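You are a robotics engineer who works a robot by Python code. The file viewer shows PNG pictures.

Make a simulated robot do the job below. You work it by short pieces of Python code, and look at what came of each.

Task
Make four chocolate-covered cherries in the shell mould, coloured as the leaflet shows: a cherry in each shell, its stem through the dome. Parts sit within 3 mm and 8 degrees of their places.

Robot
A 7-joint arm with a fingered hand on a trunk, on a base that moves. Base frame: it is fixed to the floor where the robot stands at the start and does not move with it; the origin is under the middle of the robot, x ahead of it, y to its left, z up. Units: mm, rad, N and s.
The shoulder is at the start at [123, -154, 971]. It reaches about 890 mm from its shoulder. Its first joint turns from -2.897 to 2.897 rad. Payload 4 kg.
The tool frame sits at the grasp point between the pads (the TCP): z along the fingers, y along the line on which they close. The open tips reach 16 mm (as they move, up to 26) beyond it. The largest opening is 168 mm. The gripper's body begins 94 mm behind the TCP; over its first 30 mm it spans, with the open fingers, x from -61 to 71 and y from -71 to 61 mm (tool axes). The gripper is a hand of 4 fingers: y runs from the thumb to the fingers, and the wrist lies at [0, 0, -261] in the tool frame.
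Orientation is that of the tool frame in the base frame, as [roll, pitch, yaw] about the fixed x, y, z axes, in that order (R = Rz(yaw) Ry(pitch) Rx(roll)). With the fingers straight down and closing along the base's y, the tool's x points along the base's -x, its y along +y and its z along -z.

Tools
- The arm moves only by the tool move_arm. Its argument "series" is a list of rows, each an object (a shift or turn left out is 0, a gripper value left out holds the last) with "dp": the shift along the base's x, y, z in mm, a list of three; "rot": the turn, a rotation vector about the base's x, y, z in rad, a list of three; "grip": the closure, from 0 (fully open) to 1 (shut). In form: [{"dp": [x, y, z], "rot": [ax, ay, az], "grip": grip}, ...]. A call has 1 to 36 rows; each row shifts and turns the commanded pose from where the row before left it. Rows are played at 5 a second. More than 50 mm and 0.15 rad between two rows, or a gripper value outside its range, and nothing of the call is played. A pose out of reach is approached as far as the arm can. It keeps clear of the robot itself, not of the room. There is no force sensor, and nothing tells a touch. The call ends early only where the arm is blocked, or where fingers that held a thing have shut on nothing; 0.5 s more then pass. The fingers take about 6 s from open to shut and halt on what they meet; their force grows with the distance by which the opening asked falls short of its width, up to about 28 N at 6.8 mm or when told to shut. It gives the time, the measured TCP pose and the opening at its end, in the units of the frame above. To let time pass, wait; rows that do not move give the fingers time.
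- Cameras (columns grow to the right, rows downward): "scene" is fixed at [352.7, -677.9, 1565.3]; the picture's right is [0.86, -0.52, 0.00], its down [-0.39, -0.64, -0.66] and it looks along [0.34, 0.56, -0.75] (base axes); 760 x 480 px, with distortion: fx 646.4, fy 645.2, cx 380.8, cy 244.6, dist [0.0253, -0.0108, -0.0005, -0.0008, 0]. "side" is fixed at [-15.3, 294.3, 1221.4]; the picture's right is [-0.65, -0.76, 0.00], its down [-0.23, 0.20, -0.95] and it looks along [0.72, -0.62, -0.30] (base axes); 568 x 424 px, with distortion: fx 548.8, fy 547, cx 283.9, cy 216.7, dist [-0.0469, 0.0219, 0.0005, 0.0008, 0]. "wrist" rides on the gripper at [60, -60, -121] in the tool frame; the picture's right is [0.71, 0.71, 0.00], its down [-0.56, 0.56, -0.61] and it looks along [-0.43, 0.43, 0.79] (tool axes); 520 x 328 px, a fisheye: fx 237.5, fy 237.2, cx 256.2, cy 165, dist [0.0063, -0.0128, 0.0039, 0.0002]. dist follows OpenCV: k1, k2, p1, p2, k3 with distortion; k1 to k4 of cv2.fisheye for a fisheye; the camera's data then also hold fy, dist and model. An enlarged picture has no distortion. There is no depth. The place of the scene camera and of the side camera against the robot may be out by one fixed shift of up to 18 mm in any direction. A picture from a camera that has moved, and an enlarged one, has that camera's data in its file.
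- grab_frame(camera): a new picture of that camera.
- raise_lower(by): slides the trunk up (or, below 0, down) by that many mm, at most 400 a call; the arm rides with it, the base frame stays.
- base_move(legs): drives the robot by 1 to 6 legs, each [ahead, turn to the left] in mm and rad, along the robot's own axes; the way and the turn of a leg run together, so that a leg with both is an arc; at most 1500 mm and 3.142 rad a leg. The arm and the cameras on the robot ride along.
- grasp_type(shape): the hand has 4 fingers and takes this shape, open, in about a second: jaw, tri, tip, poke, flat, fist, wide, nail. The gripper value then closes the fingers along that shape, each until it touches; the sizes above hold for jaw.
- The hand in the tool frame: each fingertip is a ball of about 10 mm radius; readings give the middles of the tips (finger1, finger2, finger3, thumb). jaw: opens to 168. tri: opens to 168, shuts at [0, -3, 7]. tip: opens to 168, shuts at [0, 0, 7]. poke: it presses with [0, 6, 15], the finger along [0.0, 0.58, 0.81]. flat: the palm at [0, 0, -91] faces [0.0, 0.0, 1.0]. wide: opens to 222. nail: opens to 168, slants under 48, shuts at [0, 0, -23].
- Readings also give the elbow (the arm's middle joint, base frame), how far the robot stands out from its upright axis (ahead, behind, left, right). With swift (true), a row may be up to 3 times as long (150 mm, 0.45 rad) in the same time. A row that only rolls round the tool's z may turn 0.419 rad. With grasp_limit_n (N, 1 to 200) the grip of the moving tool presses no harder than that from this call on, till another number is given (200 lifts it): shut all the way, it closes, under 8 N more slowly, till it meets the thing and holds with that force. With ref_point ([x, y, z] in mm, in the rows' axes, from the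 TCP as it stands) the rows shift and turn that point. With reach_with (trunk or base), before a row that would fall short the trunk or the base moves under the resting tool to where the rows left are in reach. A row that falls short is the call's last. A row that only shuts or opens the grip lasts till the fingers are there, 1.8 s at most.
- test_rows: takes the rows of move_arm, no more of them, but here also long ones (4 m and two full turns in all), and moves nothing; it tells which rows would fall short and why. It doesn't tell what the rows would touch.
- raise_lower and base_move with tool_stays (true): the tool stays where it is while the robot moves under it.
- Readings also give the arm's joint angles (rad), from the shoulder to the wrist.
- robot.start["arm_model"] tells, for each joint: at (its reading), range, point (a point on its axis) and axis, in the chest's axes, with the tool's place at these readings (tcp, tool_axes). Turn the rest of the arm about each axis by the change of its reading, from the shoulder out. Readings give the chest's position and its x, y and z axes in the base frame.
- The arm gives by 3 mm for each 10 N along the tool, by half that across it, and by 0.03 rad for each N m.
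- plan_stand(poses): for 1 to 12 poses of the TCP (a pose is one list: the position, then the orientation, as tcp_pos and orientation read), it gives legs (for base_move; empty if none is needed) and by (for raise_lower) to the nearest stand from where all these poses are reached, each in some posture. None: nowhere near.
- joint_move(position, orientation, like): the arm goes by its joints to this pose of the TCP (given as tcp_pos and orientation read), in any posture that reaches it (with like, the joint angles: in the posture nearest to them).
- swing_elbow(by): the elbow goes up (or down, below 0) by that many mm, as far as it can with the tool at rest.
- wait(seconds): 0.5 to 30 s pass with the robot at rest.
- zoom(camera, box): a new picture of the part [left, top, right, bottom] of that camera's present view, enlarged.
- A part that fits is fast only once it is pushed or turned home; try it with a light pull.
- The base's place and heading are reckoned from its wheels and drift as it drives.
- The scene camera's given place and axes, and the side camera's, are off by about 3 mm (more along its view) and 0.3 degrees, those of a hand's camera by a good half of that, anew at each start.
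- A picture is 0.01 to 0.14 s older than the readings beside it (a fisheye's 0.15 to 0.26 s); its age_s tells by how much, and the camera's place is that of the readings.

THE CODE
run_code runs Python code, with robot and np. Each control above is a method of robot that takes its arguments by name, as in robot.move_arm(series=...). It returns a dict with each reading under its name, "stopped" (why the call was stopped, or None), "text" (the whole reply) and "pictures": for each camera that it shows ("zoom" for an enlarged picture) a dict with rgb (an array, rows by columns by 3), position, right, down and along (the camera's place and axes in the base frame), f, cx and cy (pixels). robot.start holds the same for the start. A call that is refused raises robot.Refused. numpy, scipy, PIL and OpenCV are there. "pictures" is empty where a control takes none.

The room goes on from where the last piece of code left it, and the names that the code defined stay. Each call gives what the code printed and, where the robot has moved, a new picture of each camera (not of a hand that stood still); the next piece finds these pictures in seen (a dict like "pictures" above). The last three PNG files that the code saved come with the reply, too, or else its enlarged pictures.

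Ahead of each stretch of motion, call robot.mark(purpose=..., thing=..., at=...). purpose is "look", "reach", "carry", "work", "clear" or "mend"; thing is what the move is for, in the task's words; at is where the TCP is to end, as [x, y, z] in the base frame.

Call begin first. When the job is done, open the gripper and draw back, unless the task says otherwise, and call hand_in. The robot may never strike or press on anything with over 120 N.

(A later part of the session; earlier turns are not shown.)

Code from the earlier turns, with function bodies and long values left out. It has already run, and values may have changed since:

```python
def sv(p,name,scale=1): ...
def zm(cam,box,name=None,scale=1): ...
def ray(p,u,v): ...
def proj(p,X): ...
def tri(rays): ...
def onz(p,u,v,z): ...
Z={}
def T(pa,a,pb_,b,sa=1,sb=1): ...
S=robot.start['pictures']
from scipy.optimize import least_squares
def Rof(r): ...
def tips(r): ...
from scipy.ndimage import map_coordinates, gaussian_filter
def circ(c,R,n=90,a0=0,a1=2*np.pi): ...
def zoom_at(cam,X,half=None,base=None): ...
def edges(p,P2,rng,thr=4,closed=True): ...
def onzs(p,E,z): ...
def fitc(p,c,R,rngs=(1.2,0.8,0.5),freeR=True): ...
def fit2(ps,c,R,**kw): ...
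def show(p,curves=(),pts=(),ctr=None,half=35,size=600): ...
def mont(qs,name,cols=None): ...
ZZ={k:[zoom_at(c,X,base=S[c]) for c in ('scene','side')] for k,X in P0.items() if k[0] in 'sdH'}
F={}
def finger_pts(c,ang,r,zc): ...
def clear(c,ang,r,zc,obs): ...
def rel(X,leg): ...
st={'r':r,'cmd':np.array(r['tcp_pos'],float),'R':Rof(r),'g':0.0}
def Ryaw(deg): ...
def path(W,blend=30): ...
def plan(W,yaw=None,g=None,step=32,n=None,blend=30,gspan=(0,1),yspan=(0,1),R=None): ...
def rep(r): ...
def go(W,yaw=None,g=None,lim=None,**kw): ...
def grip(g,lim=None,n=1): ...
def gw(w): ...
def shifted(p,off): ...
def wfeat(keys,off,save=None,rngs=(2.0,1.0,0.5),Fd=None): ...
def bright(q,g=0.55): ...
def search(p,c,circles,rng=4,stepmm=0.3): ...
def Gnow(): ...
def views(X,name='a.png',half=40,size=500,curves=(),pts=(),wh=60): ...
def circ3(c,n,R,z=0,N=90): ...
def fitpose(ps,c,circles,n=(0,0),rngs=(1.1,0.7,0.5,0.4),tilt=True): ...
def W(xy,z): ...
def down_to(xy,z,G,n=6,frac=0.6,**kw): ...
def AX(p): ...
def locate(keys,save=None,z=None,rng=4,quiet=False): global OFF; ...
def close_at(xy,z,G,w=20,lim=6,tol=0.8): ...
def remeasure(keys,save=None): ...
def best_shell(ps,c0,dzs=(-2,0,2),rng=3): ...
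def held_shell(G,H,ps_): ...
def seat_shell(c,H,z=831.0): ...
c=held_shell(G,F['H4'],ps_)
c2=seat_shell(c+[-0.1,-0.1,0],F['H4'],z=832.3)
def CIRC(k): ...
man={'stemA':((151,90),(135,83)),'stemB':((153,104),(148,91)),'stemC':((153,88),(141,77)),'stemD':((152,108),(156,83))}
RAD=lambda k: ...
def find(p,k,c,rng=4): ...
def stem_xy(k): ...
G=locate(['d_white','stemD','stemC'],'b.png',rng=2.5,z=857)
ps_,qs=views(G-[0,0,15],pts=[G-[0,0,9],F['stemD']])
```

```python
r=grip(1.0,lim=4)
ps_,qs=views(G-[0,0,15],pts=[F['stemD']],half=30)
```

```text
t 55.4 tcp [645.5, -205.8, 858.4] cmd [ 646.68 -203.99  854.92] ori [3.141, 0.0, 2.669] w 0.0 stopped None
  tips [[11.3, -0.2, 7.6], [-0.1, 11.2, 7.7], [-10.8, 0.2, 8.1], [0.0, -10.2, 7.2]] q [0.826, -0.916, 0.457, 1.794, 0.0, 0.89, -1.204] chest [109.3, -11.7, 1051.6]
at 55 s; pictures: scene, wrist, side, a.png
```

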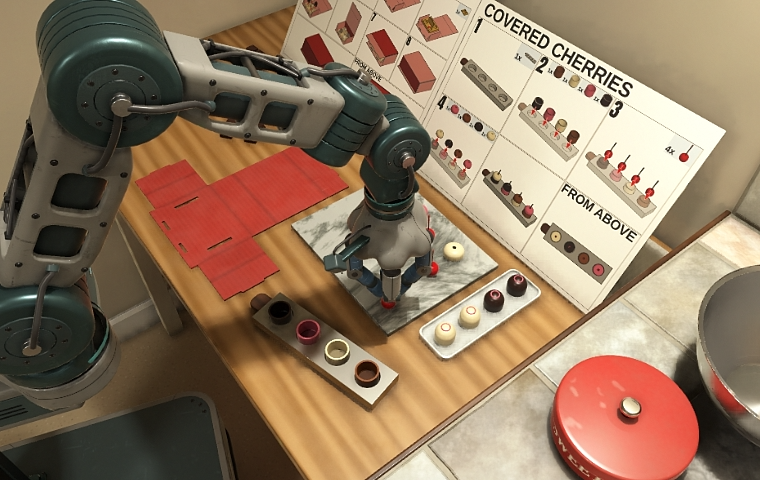

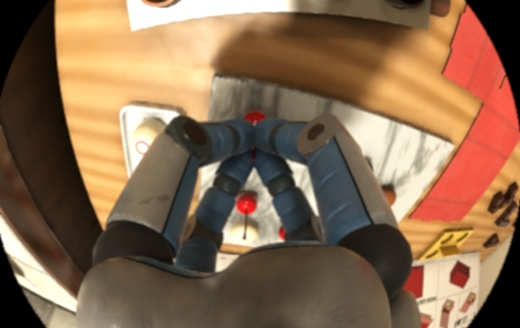

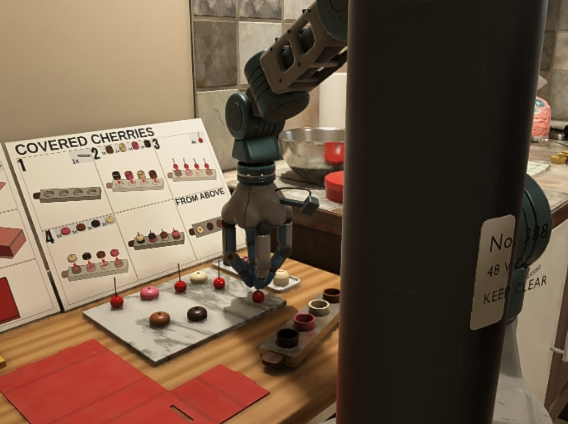

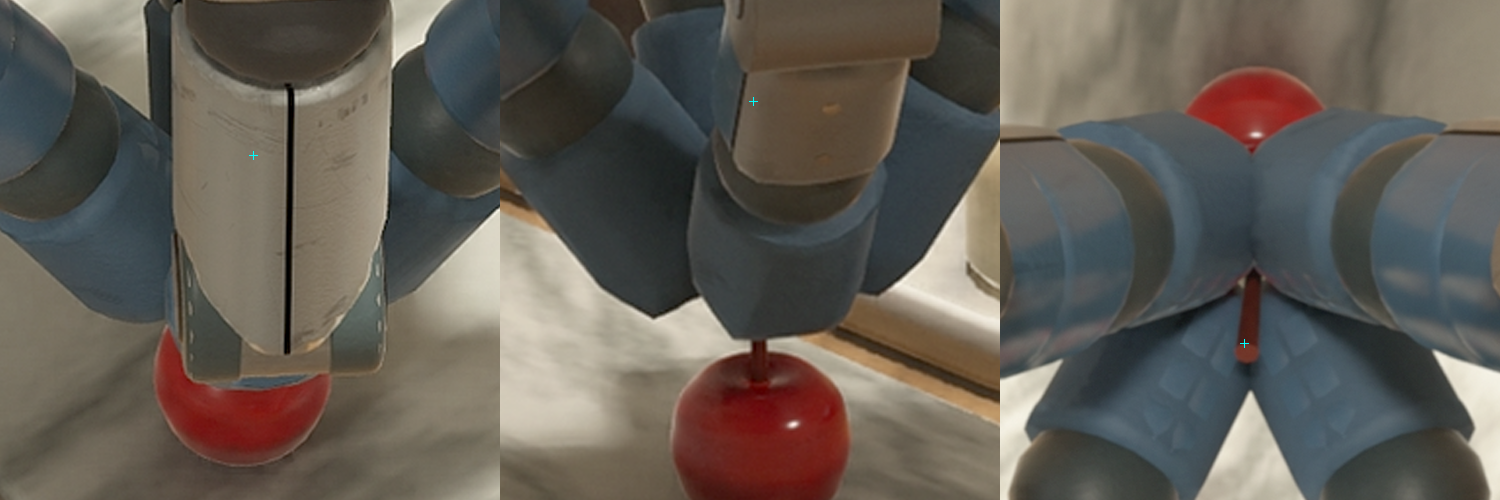

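```python
K=st['cmd']-G
robot.mark(purpose='carry',thing='cherry',at=list(map(float,W(F['sh_milk'],859))))
r=go([st['cmd']+[0,0,36]],n=5)
G=G+[0,0,36]
ps_,qs=views(G-[0,0,35],half=35)
```

```text
t 56.9 tcp [647.7, -206.1, 894.6] cmd [ 646.68 -203.99  890.92] ori [3.141, 0.002, 2.67] w 0.0 stopped None
  tips [[11.3, -0.2, 7.6], [-0.1, 11.2, 7.7], [-10.8, 0.2, 8.1], [0.0, -10.2, 7.2]] q [0.812, -0.901, 0.389, 1.758, -0.002, 0.993, -1.208] chest [109.4, -11.7, 1051.6]
at 57 s; pictures: scene, wrist, side, a.png
```

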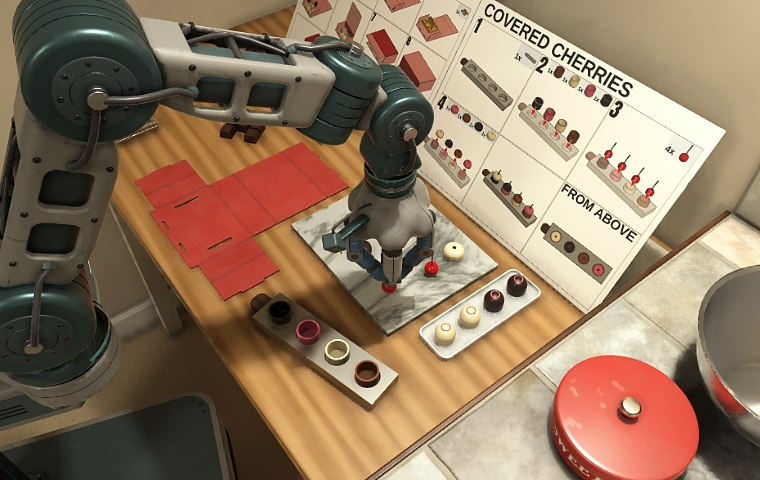

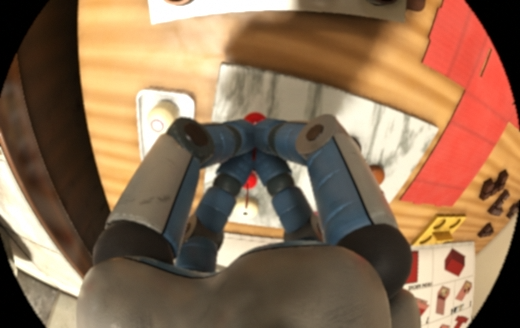

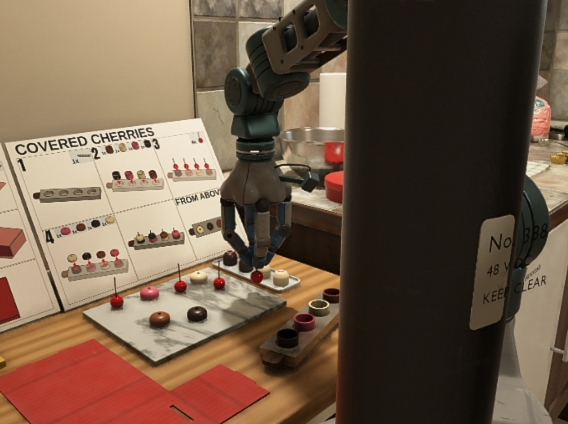

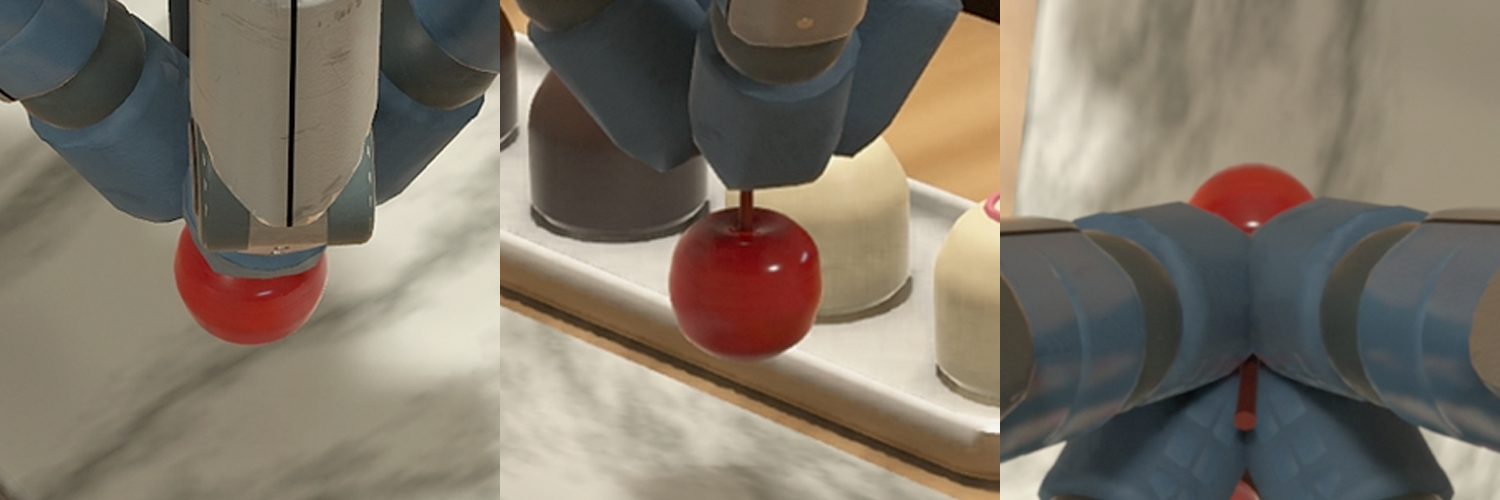

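```python
def ball_ray(p,X,R=10.55,rng=4):
    X=np.array(X,float); C=p['position']; d=X-C; D=np.linalg.norm(d); d/=D
    u=np.cross(d,[0,0,1]);u/=np.linalg.norm(u);v=np.cross(d,u)
    im=gaussian_filter(p['rgb'].astype(float),(0.7,0.7,0))
    red=(im[...,0]-1.0*np.maximum(im[...,1],im[...,2]))/(im[...,0]+12)
    a=np.linspace(0,2*np.pi,72,endpoint=False); s=np.arange(R-rng,R+rng,0.05); E=[]
    for t in a:
        q=proj(p,X+s[:,None]*(np.cos(t)*u+np.sin(t)*v)); pr=map_coordinates(red,[q[:,1],q[:,0]],order=1)
        g=-gaussian_filter(np.gradient(pr),3); i=g.argmax()
        if 10<i<len(s)-10 and pr[i-10]>0.5 and pr[i-10]-pr[i+10]>0.12: E.append(s[i]*np.array([np.cos(t),np.sin(t)]))
    E=np.array(E); best=None
    for x0 in [(0,0),(2,0),(-2,0),(0,2),(0,-2)]:
        sol=least_squares(lambda x:np.linalg.norm(E-x,axis=1)-R,x0,loss='cauchy',f_scale=0.3)
        if best is None or sol.cost<best.cost: best=sol
    Y=X+best.x[0]*u+best.x[1]*v
    return (C,(Y-C)/np.linalg.norm(Y-C)),int((abs(best.fun)<0.5).sum()),Y+R*(np.cos(a[::3])[:,None]*u+np.sin(a[::3])[:,None]*v)
def ball(ps,X):
    o=[ball_ray(p,X) for p in ps]; Y,e=tri([a[0] for a in o]); return Y,[a[1] for a in o],np.array(e),[a[2] for a in o]
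for k,pp in {'A':('s1','d1'),'B':('s2','d1'),'C':('s3','d2'),'D':('s3','d2')}.items():
    o=ball([Z[i] for i in pp],F['ch'+k]); print(k,o[:3],F['stem'+k]-o[0]); F['ch'+k]=o[0]
o=ball(ps_[:2],G-[0,0,39]);print('held',o[:3],o[0]-G)
K=np.array([3,11.5,-1.5])
r=go([W(F['sh_milk'],897),W(F['sh_milk'],886)],blend=10,step=24)
def held_cherry(k,z):
    X=np.r_[F[k][:2],z]
    ps_,qs=views(X-[0,0,5],name=None)
    Y,n,e,cv=ball(ps_[:2],X); Y,n,e,cv=ball(ps_[:2],Y); print('cherry',Y,n,e,'to shell',Y-F[k])
    mont([show(bright(p,.7),[c_,circ(F[k],13.47,24)],[],X-[0,0,5],35,500) for p,c_ in zip(ps_,cv+[Y[None]])],'a.png')
    return Y
OFF=np.array([4.7,7.9,0.3])
Y=held_cherry('sh_milk',847)
```

```text
A (array([780.64, -25.99, 816.93]), [42, 50], array([0.23, 0.23])) [ 0.42 -1.03 43.44]
B (array([ 764.28, -136.37,  817.41]), [44, 44], array([0.41, 0.41])) [-0.48  1.09 43.44]
C (array([ 731.2 , -195.23,  817.57]), [47, 40], array([0.43, 0.43])) [-1.1  -0.84 43.3 ]
D (array([ 644.1 , -214.18,  817.93]), [54, 56], array([0.41, 0.41])) [ 0.88 -0.57 43.32]
held (array([ 645.42, -213.63,  853.11]), [37, 55], array([0.12, 0.12])) [  0.3    0.5  -39.89]
t 59.0 tcp [560.4, -290.8, 887.1] cmd [ 560.94 -290.43  884.5 ] ori [3.139, 0.0, 2.67] w 0.0 stopped None
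  tips [[11.3, -0.2, 7.6], [-0.1, 11.2, 7.7], [-10.8, 0.2, 8.1], [0.0, -10.2, 7.2]] q [1.025, -0.895, 0.269, 1.955, -0.002, 0.916, -1.424] chest [109.3, -11.7, 1051.6]
cherry [ 557.68 -299.92  847.83] [12, 66] [0.03 0.03] to shell [-0.27  2.02 17.29]
at 59 s; pictures: scene, wrist, side, a.png
```

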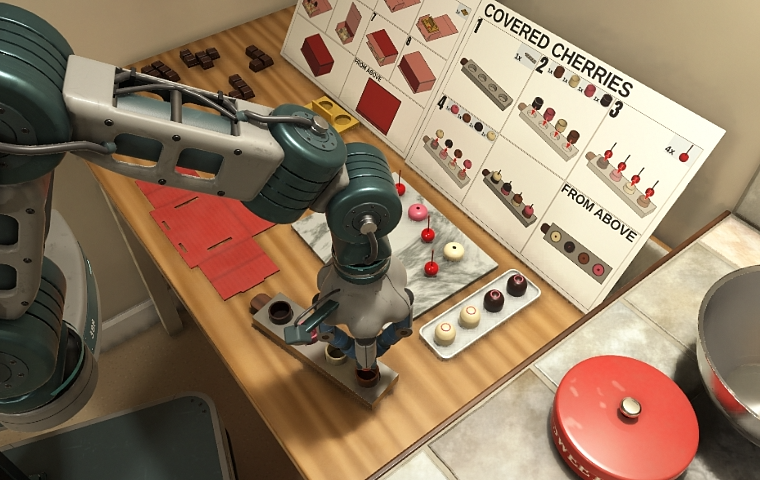

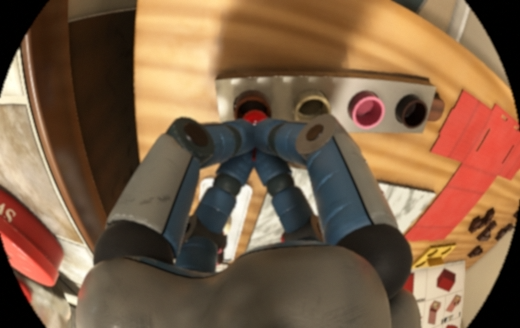

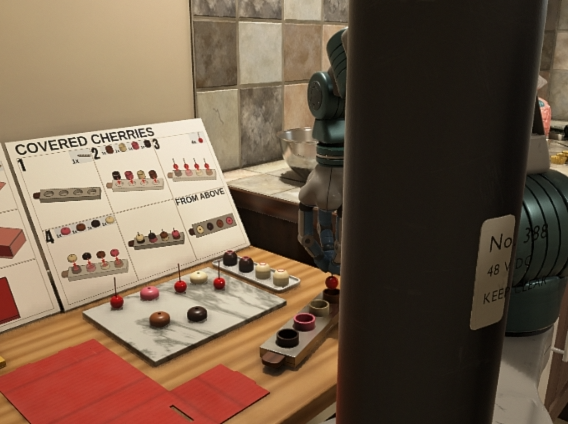

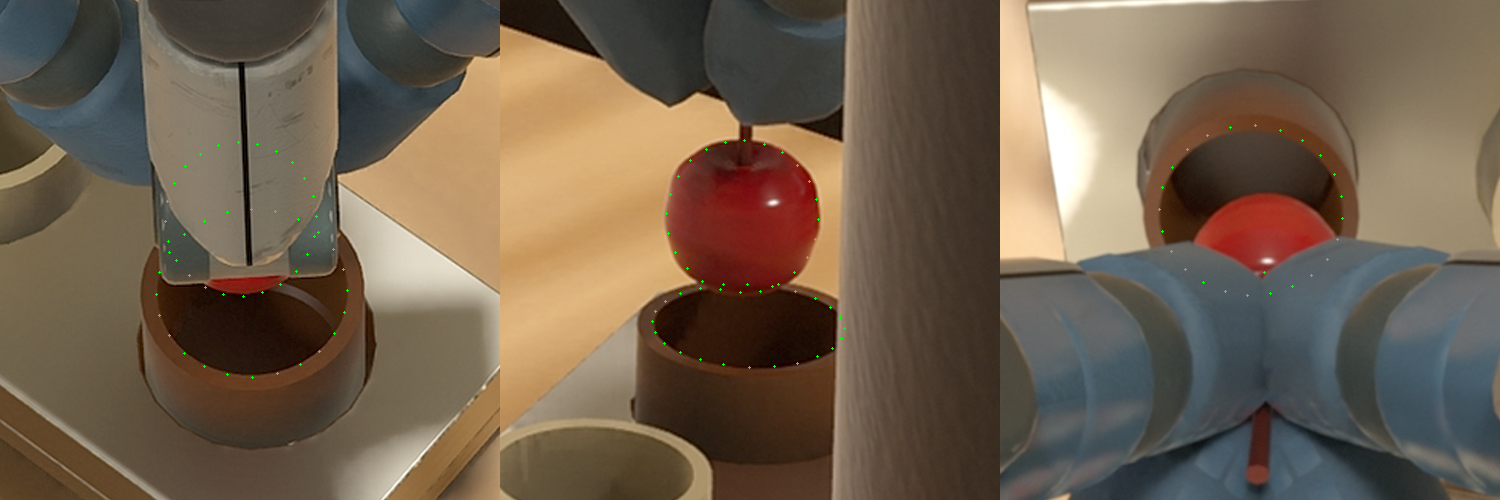

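```python
def lower_cherry(Y,k,ck):
    so=(F['stem'+ck]-F['ch'+ck])[:2]
    d=np.r_[F[k][:2]-0.35*so,F[k][2]-10.7]-Y; t1=st['cmd']+d
    go([t1+[0,0,-d[2]*0.8],t1],n=7,blend=2)
    return Y+d
Y2=lower_cherry(Y,'sh_milk','D')
G=locate(['sh_dark','sh_pink','sh_white'])
ps_,qs=views(F['sh_milk'],half=30,pts=[Y2+[0,0,9]])
```

```text
t 60.7 tcp [560.8, -295.0, 858.3] cmd [ 560.9  -292.25  856.51] ori [3.141, 0.0, 2.67] w 0.0 stopped None
  tips [[11.3, -0.2, 7.6], [-0.1, 11.2, 7.7], [-10.8, 0.2, 8.1], [0.0, -10.2, 7.2]] q [1.025, -0.89, 0.335, 1.979, -0.002, 0.827, -1.429] chest [109.3, -11.7, 1051.6]
   sh_dark [-2.34 -1.86  0.  ] 13.26 0.97 True
   sh_pink [-2.36 -1.68  0.  ] 13.31 1.0 True
   sh_white [-2.05 -1.44  0.  ] 13.68 0.4 True
OFF [2.52 6.46 0.06] res [0.13 0.1  0.23] G [ 559.04 -302.26  858.44] cmd-G [ 1.86 10.   -1.93] tcp-G [ 1.76  7.26 -0.14]
at 61 s; pictures: scene, wrist, side, a.png
```

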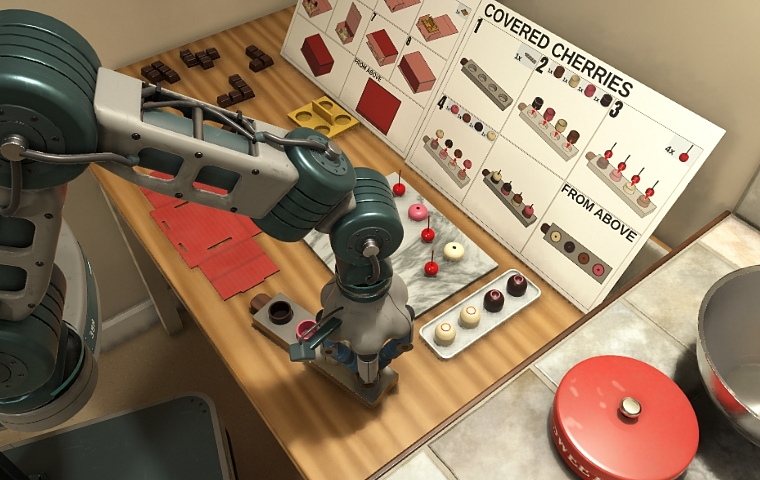

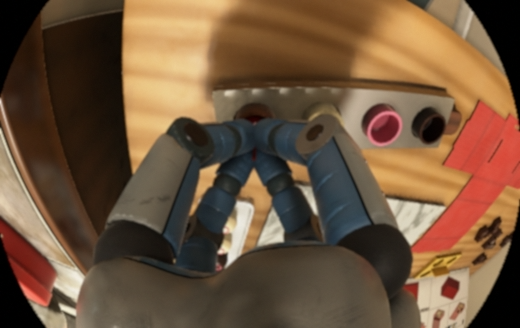

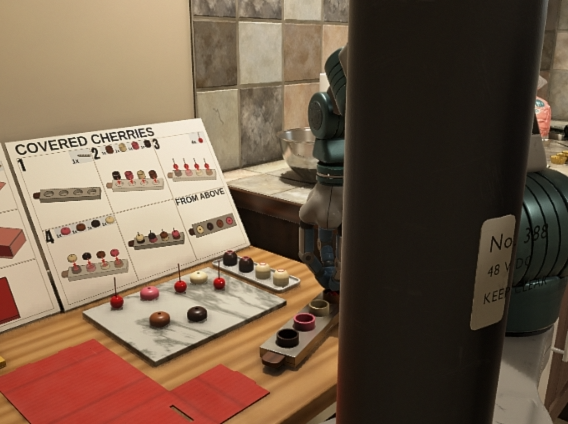

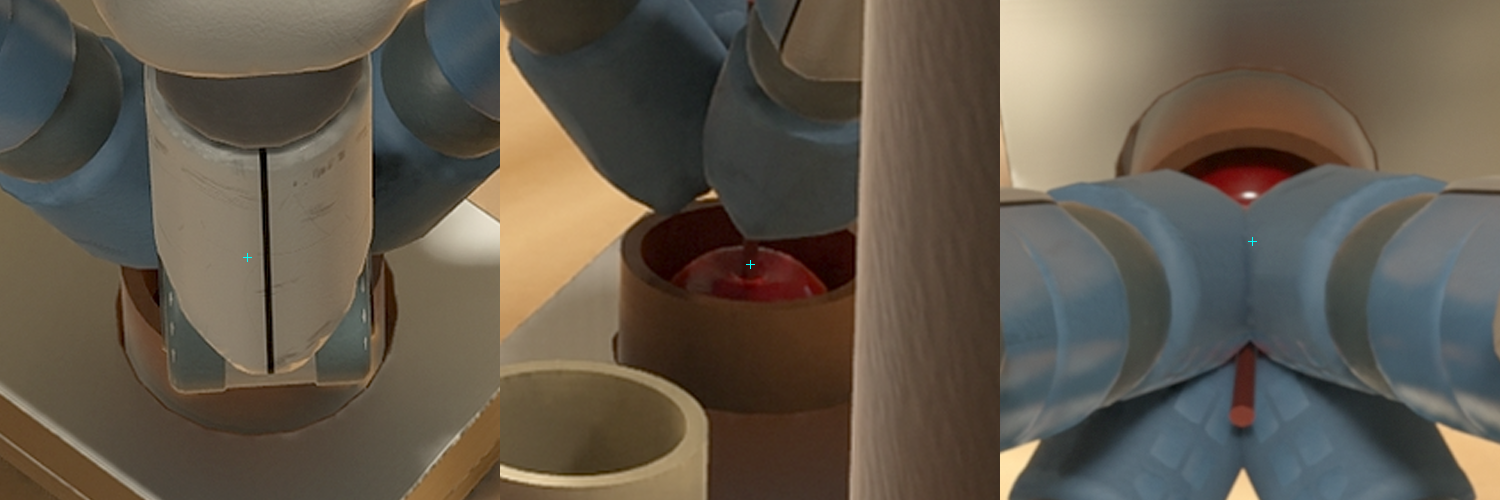

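```python
def to_cherry(ck,Kx):
    global K,OFF
    robot.mark(purpose='clear',thing='cherry',at=list(map(float,st['cmd']+[0,0,42])))
    grip(gw(20))
    K=np.array(Kx); OFF=np.array([2,7.3,0.3])
    robot.mark(purpose='reach',thing='cherry',at=list(map(float,W(stem_xy(ck),857))))
    go([st['cmd']+[0,0,45],W(stem_xy(ck),903),W(stem_xy(ck),887)],blend=[18,15])
to_cherry('C',[1,10,-1.8])
G=locate(['d_white','stemC','stemB','d_dark','d_pink'],'b.png',rng=3)
def look_mould(keys,name='a.png',half=32,size=400,dz=15):
    qs=[];out={}
    for k in keys:
        X=F[k]+[0,0,dz]; ps=[zoom_at(cn,X,base=S[cn]) for cn in ('scene','side')]; out[k]=ps
        qs+=[show(bright(p,.65),[circ(F[k],13.47,16)],[F[k]+[0,0,32.3]],X,half,size) for p in ps]
    mont(qs,name,min(4,len(qs))); return out
o=look_mould(['sh_milk'],size=600)
```

```text
t 61.7 tcp [560.8, -295.0, 858.5] cmd [ 560.9  -292.25  856.51] ori [3.141, 0.0, 2.67] w 18.8 stopped None
  tips [[18.6, -0.2, 6.5], [0.1, 19.7, 7.5], [-18.4, -0.3, 6.7], [-0.1, -19.3, 6.9]] q [1.025, -0.892, 0.333, 1.981, 0.0, 0.827, -1.429] chest [109.3, -11.7, 1051.6]
t 64.3 tcp [731.0, -187.6, 887.5] cmd [ 731.76 -185.56  885.2 ] ori [3.141, 0.0, 2.67] w 19.1 stopped None
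  tips [[18.6, -0.2, 6.5], [0.1, 19.7, 7.5], [-18.4, -0.3, 6.7], [0.4, -20.3, 7.1]] q [0.637, -0.742, 0.618, 1.414, 0.0, 1.11, -1.19] chest [109.4, -11.7, 1051.4]
   d_white [-0.93  0.6   0.  ] 2.83 1.0 True
   stemC [-0.5  0.5  0. ] 1.25 0.9 True
   stemB [-1.2  0.   0. ] 1.25 0.9 True
   d_dark [-0.26  0.14  0.  ] 2.87 1.0 True
   d_pink [-1.37 -0.77  0.  ] 3.82 0.13 False
OFF [ 1.87  8.06 -0.79] res [0.08 0.22 0.18 0.08] G [ 730.67 -196.75  887.93] cmd-G [ 1.1  11.19 -2.73] tcp-G [ 0.33  9.15 -0.43]
at 64 s; pictures: scene, wrist, side, b.png, a.png
```

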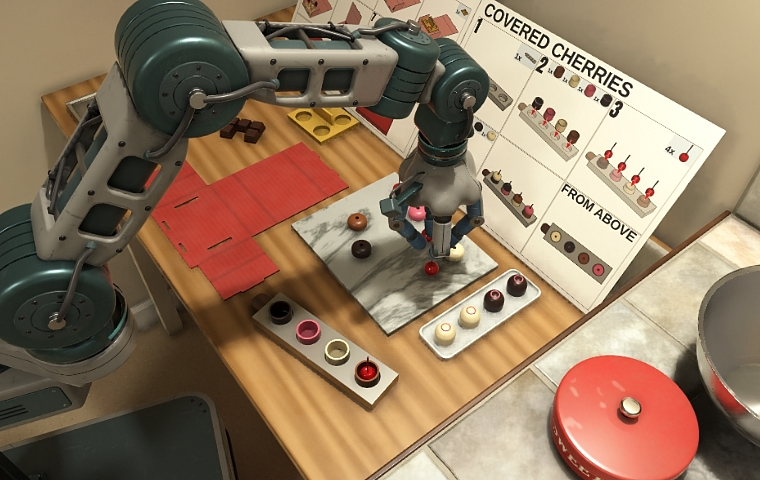

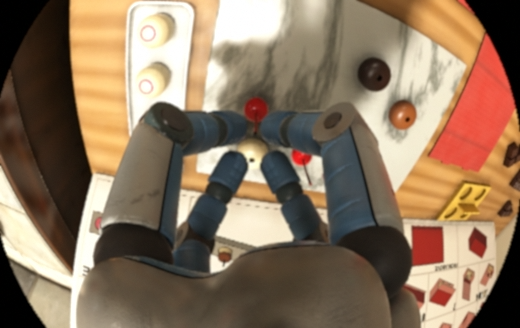

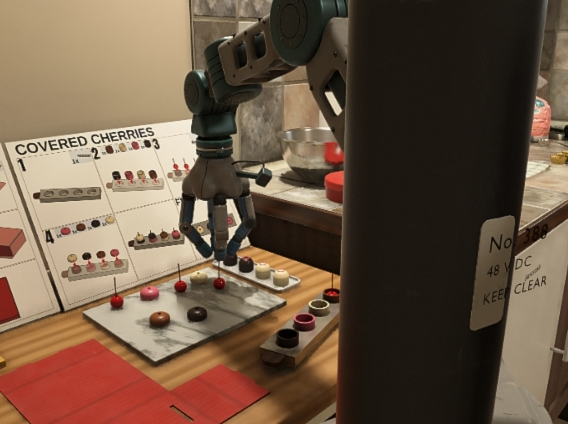

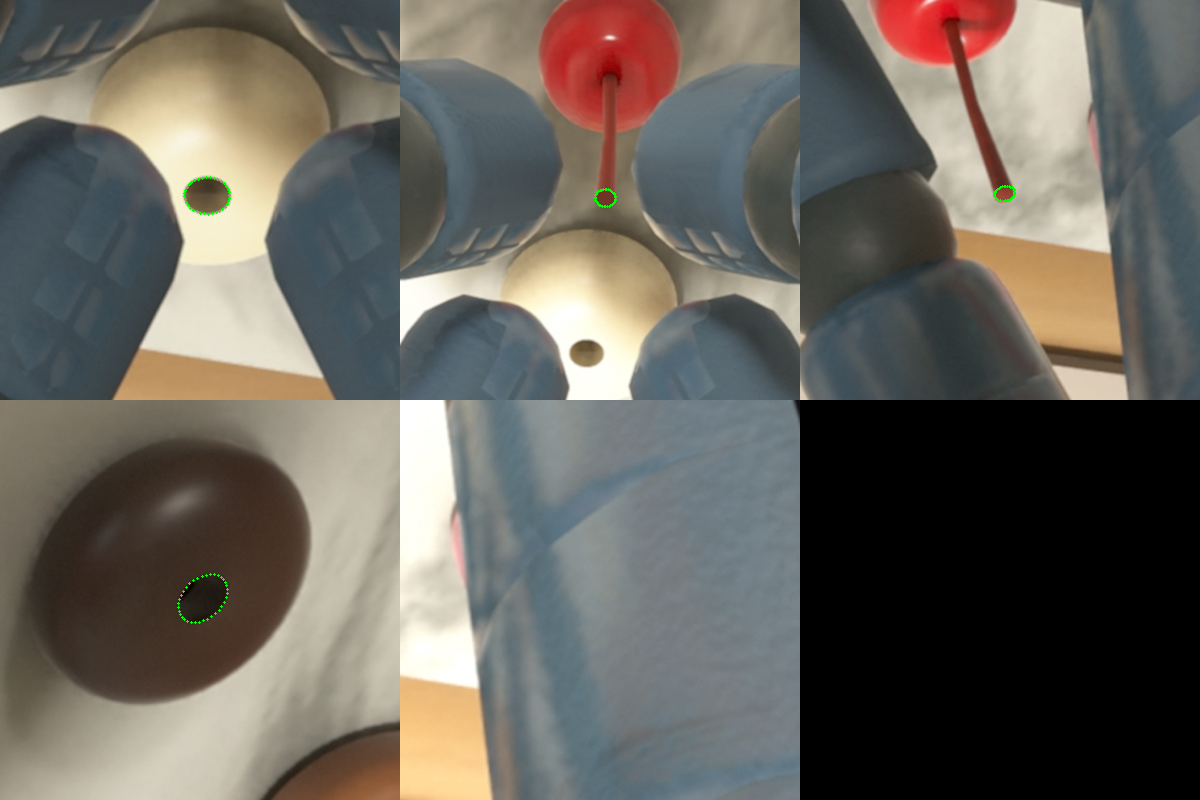

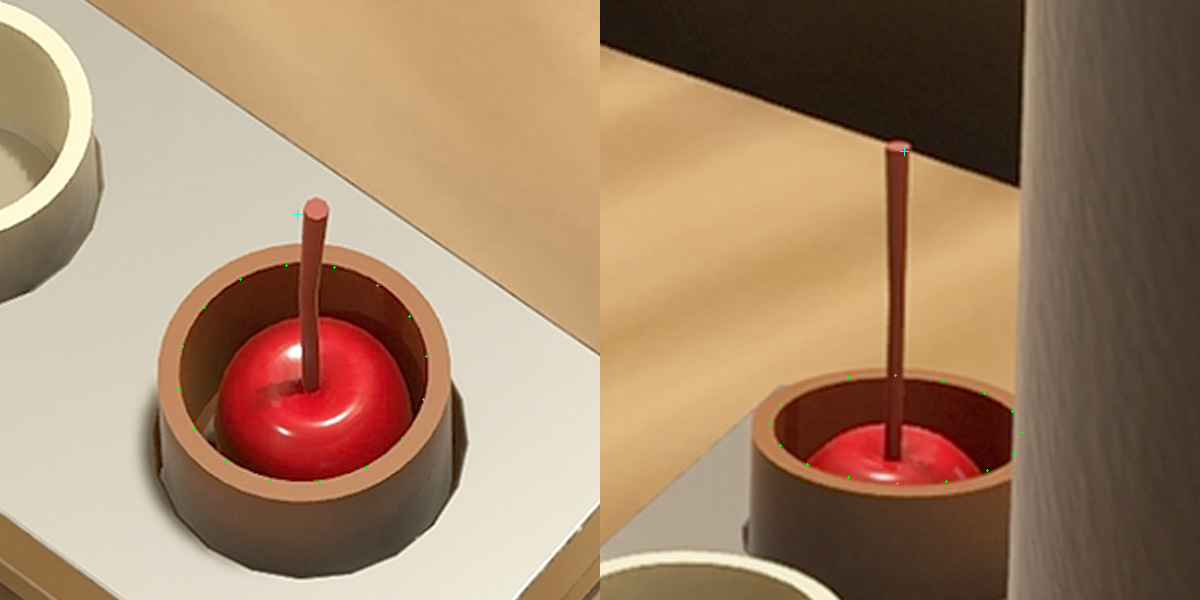

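```python
def fetch_cherry(ck,k,G,lm,Kx,via=()):
    global K,OFF
    down_to(stem_xy(ck),857,G,n=5)
    G=locate(lm,rng=2.5)
    assert np.linalg.norm(G[:2]-stem_xy(ck))<4 and abs(G[2]-857)<4
    G=close_at(stem_xy(ck),G[2],G,w=0,lim=4,tol=1.2)
    views(G-[0,0,15],name='c.png',half=30)
    robot.mark(purpose='carry',thing='cherry',at=list(map(float,W(F[k],859))))
    up=st['cmd']+[0,0,42]; K=np.array(Kx)
    go([up]+[W(v,900) for v in via]+[W(F[k],899),W(F[k],885)],blend=[18]+[40]*len(via)+[12],step=28)
    OFF=np.array([3.3,7.3,0.])
    return held_cherry(k,846)
Y=fetch_cherry('C','sh_white',G,['d_white','stemC','d_dark','d_milk'],[2.5,9.8,-2.3])
G=locate(['sh_dark','sh_pink','sh_white','sh_milk'],'b.png'); print('cherry-G',Y-G)
```

```text
t 65.6 tcp [731.5, -185.9, 856.5] cmd [ 731.86 -184.37  854.27] ori [3.141, 0.0, 2.67] w 19.1 stopped None
  tips [[18.6, -0.2, 6.5], [0.1, 19.7, 7.5], [-18.4, -0.3, 6.7], [0.4, -20.3, 7.1]] q [0.641, -0.75, 0.665, 1.449, 0.0, 1.026, -1.187] chest [109.3, -11.6, 1051.4]
   d_white [ 1.62 -0.11  0.  ] 2.85 1.0 True
   stemC [ 2.  -0.2  0. ] 1.25 0.9 True
   d_dark [1.54 0.4  0.  ] 2.9 1.0 True
   d_milk [1.34 0.75 0.  ] 2.8 1.0 True
OFF [3.14 7.79 0.01] res [0.25 0.18 0.21 0.17] G [ 731.12 -195.06  856.22] cmd-G [ 0.74 10.69 -1.95] tcp-G [0.38 9.16 0.28]
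t 67.0 tcp [731.5, -186.0, 856.7] cmd [ 731.86 -184.37  854.27] ori [3.141, 0.0, 2.67] w 0.1 stopped None
  tips [[11.2, -0.5, 9.3], [-0.6, 9.9, 7.7], [-12.0, 0.2, 8.1], [-0.4, -8.9, 9.2]] q [0.641, -0.75, 0.665, 1.449, 0.0, 1.026, -1.187] chest [109.3, -11.7, 1051.4]
t 69.8 tcp [542.8, -246.4, 887.5] cmd [ 542.78 -244.2   882.7 ] ori [3.139, 0.001, 2.67] w 0.1 stopped None
  tips [[11.2, -0.5, 9.3], [-0.3, 9.9, 9.5], [-12.0, 0.2, 8.1], [-0.4, -8.9, 9.2]] q [1.038, -1.03, 0.185, 2.077, -0.002, 0.878, -1.304] chest [108.8, -12.0, 1051.2]
cherry [ 541.08 -254.6   848.15] [20, 50] [0.2 0.2] to shell [ 0.79 -0.6  17.74]
   sh_dark [0.11 2.26 0.  ] 13.53 1.0 True
   sh_pink [0.45 1.7  0.  ] 13.57 0.67 True
   sh_white [0.67 1.11 0.  ] 13.58 0.58 True
   sh_milk [0.77 0.47 0.  ] 13.46 0.54 True
OFF [2.91 8.06 2.19] res [0.04 0.06 0.05 0.07] G [ 541.42 -254.71  886.47] cmd-G [ 1.36 10.51 -3.77] tcp-G [1.38 8.31 1.03]
cherry-G [ -0.35   0.11 -38.32]
at 70 s; pictures: scene, wrist, side, c.png, a.png, b.png
```

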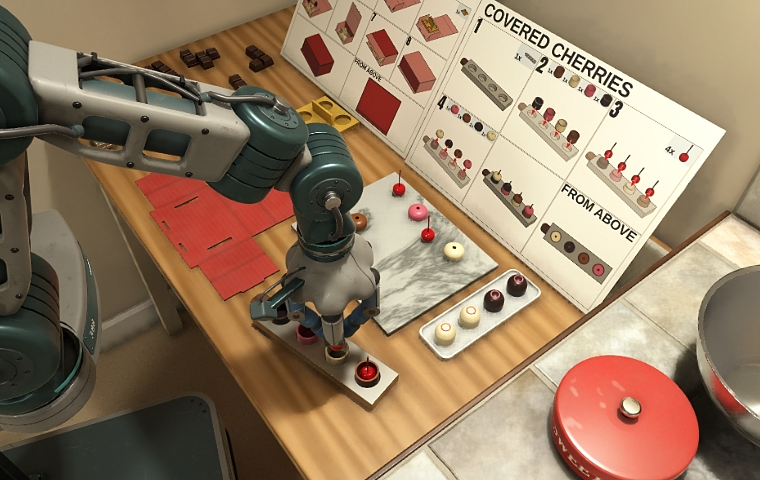

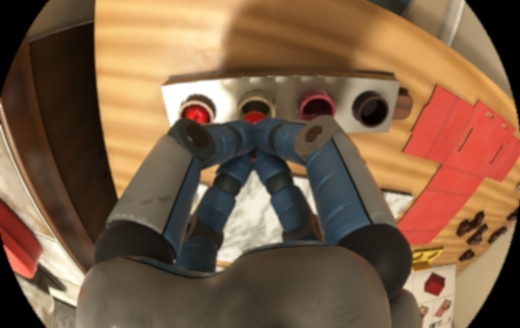

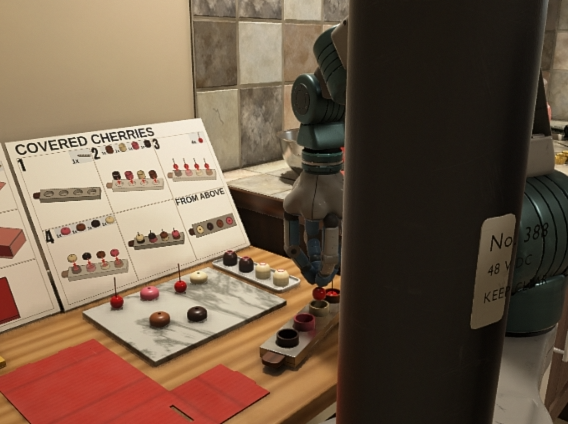

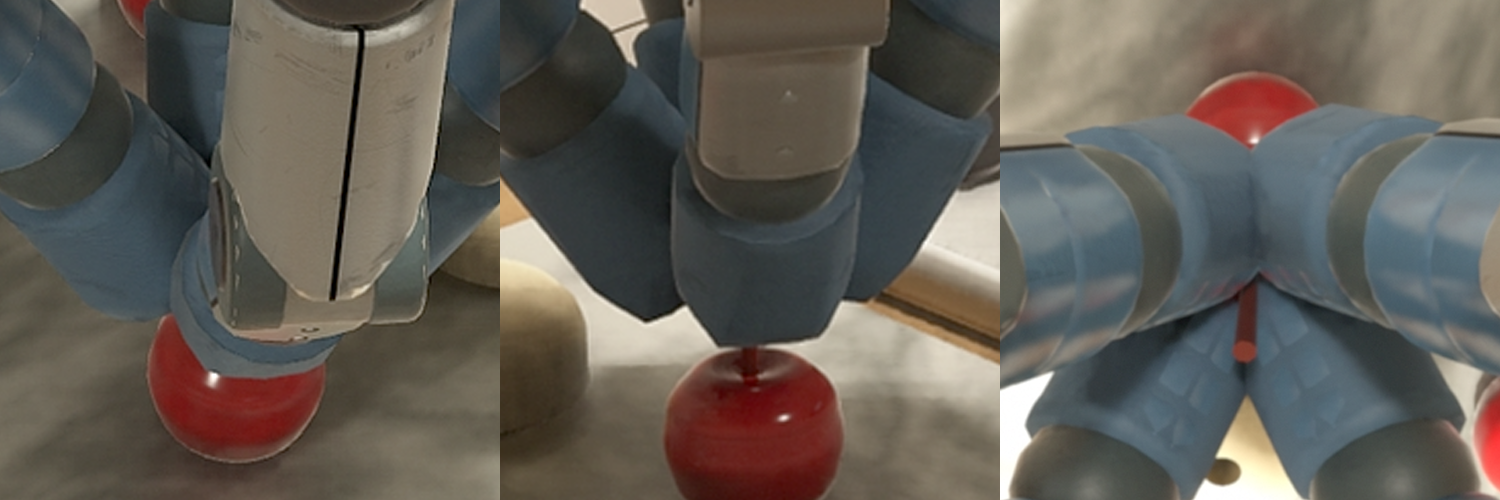

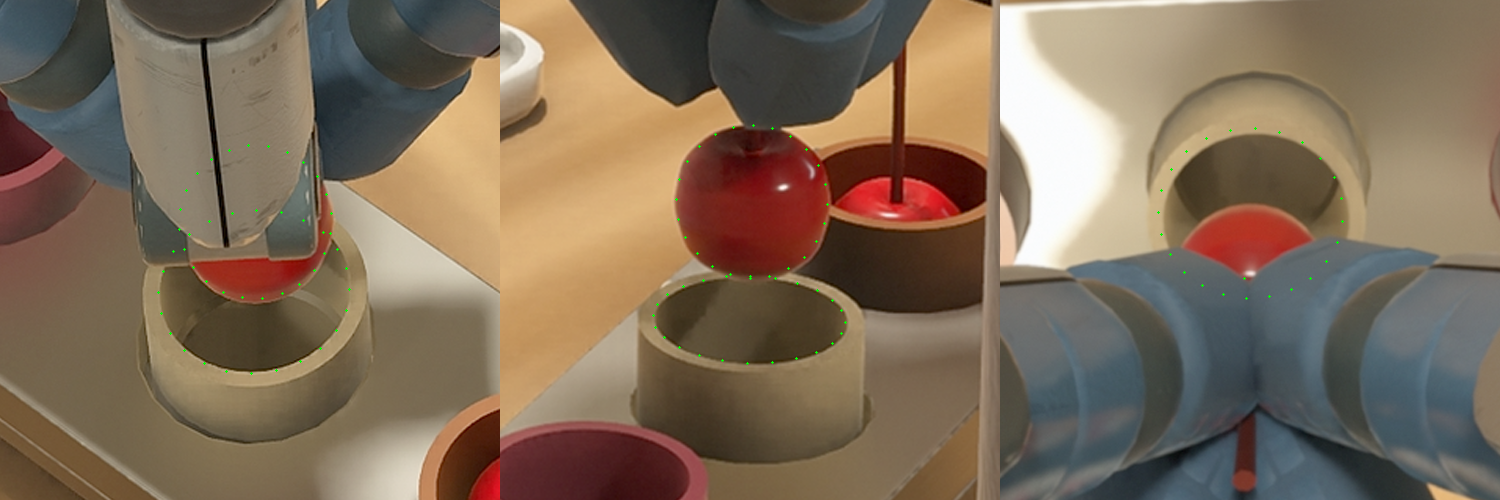

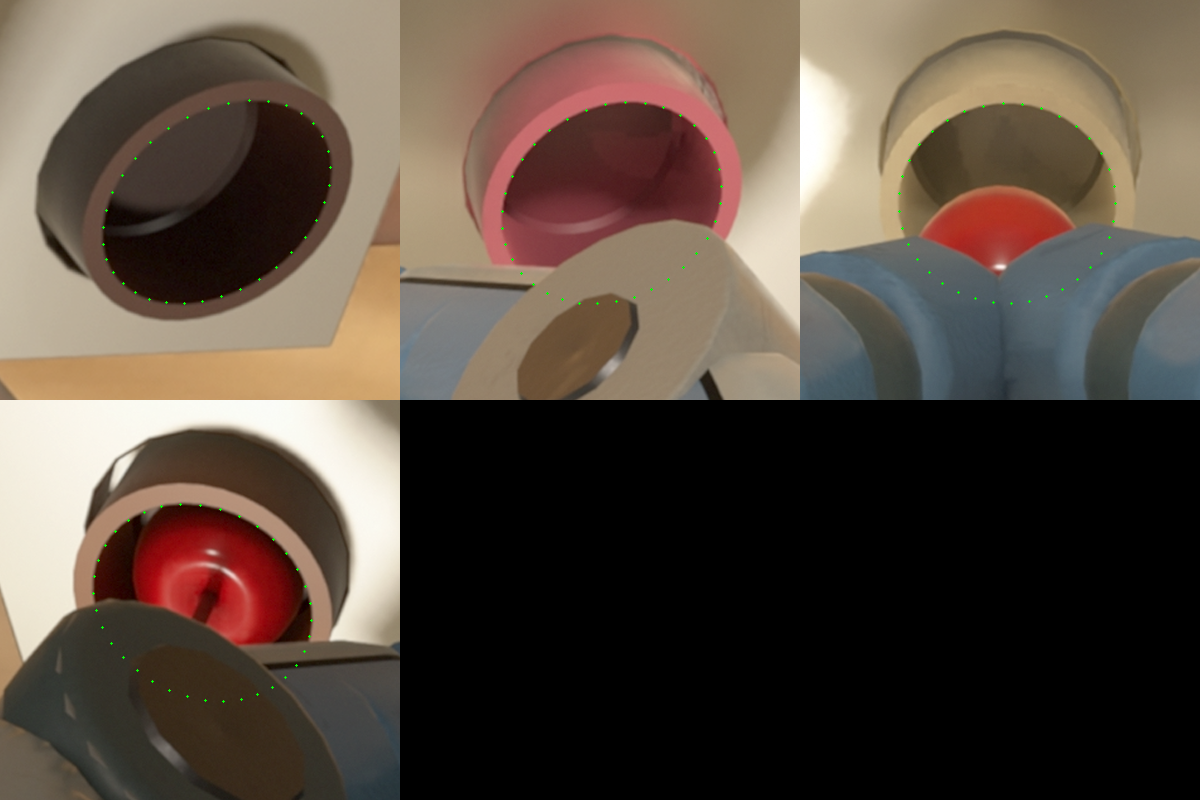

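```python
def put_cherry(Y,G,k,ck,lm):
    rel=Y-G
    Y2=lower_cherry(Y+[0.6,-0.4,-0.4],k,ck)
    G=locate(lm); Yn=G+rel; print('cherry now',Yn-F[k],'aim',Y2-F[k])
    views(F[k],name='c.png',half=30,pts=[Y2+[0,0,9]])
    return Yn-Y2
e=put_cherry(Y,G,'sh_white','C',['sh_dark','sh_pink','sh_white','sh_milk'])
if np.linalg.norm(e[:2])<1.3 and e[2]<1.6:
    to_cherry('B',[0.7,10.5,-2.2])
    G=locate(['d_white','stemB','stemA','d_dark','d_pink','d_milk'],'b.png',rng=3)
    o=look_mould(['sh_white','sh_milk'])
```

```text
t 71.5 tcp [541.5, -244.3, 858.6] cmd [ 541.78 -242.91  854.66] ori [3.141, 0.0, 2.67] w 0.1 stopped None
  tips [[11.2, -0.5, 9.3], [-0.3, 9.9, 9.5], [-12.0, 0.2, 8.1], [-0.4, -8.9, 9.2]] q [1.037, -1.031, 0.243, 2.119, 0.0, 0.78, -1.3] chest [108.9, -12.0, 1051.2]
   sh_dark [ 0.3  -1.74  0.  ] 13.18 1.0 True
   sh_pink [ 0.33 -1.19  0.  ] 13.23 0.29 False
   sh_white [-0.21 -0.54  0.  ] 13.11 0.32 False
   sh_milk [-3.32  2.23  0.  ] 13.64 0.36 False
OFF [3.21 6.32 2.19] res [] G [ 540.09 -251.12  856.21] cmd-G [ 1.68  8.21 -1.55] tcp-G [1.41 6.82 2.39]
cherry now [ -0.54   3.   -12.52] aim [  0.39   0.29 -10.7 ]
at 71 s; pictures: scene, wrist, side, c.png
```

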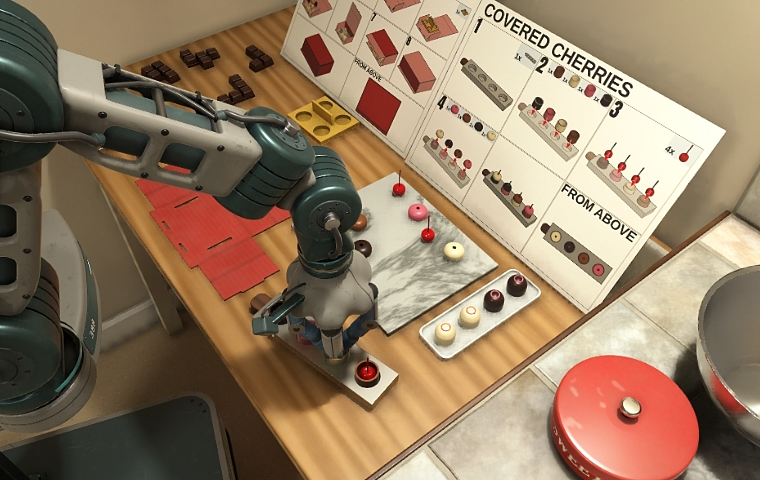

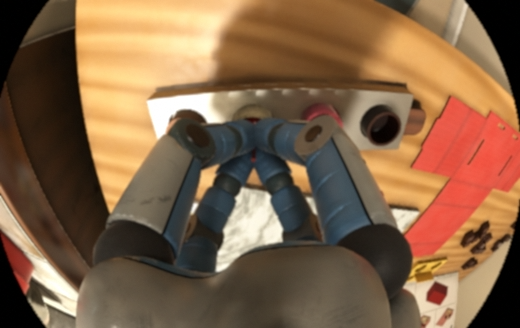

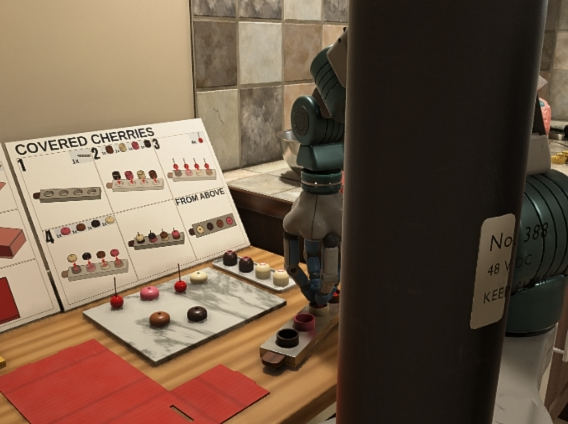

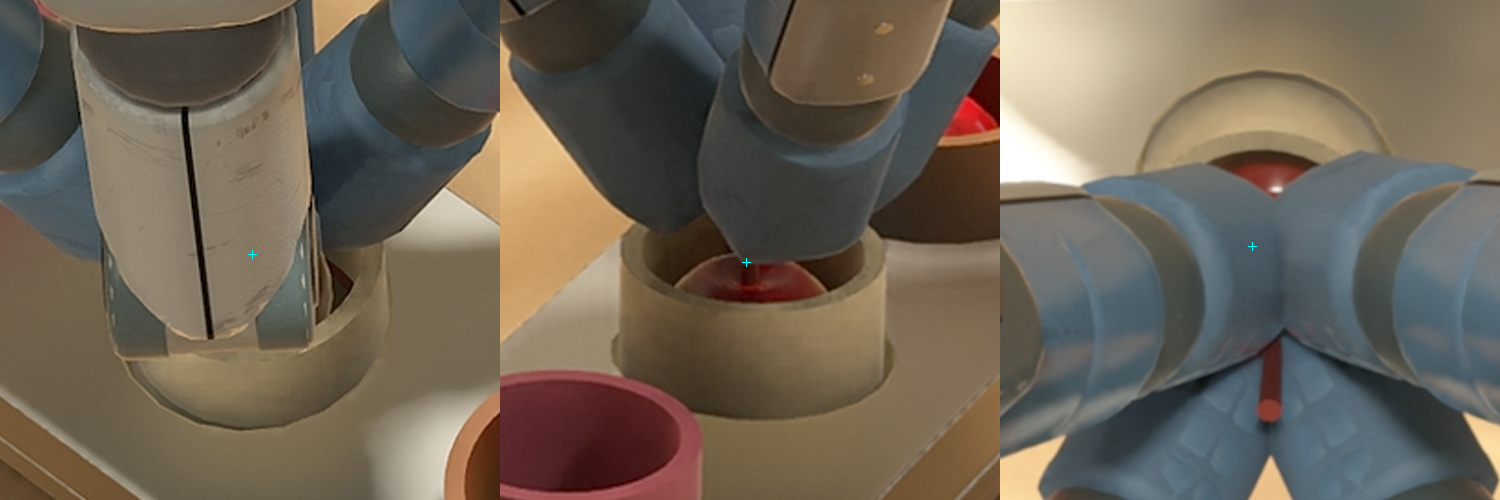

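```python
to_cherry('B',[0.7,10.5,-2.2])
G=locate(['d_white','stemB','stemA','d_dark','d_pink','d_milk'],'b.png',rng=3)
o=look_mould(['sh_white','sh_milk'])
```

```text
t 72.4 tcp [541.5, -244.4, 858.9] cmd [ 541.78 -242.91  854.66] ori [3.141, 0.001, 2.67] w 19.4 stopped None
  tips [[20.2, -0.6, 7.8], [-0.5, 20.0, 7.5], [-19.1, -0.3, 6.1], [-0.4, -19.0, 7.4]] q [1.037, -1.031, 0.243, 2.119, 0.0, 0.78, -1.3] chest [108.9, -12.0, 1051.2]
t 75.5 tcp [764.7, -128.5, 887.4] cmd [ 764.78 -125.44  884.8 ] ori [3.141, 0.0, 2.67] w 19.4 stopped None
  tips [[19.0, 0.6, 6.9], [-0.5, 20.0, 7.5], [-19.1, -0.3, 6.1], [-0.4, -19.0, 7.4]] q [0.496, -0.693, 0.679, 1.316, 0.0, 1.147, -1.098] chest [108.8, -12.0, 1051.2]
   d_white [-1.37  1.32  0.  ] 3.48 0.22 False
   stemB [-0.4  0.7  0. ] 1.25 0.9 True
   stemA [-1.8  2.   0. ] 1.25 0.9 True
   d_dark [-0.88 -1.69  0.  ] 3.05 0.47 True
   d_pink [0.45 2.38 0.  ] 2.85 0.24 False
   d_milk [-1.83  1.62  0.  ] 2.91 1.0 True
OFF [0.31 7.22 1.74] res [0.63 1.31 2.15 0.74] G [ 765.24 -136.04  886.22] cmd-G [-0.46 10.6  -1.42] tcp-G [-0.54  7.54  1.18]
at 76 s; pictures: scene, wrist, side, b.png, a.png
```

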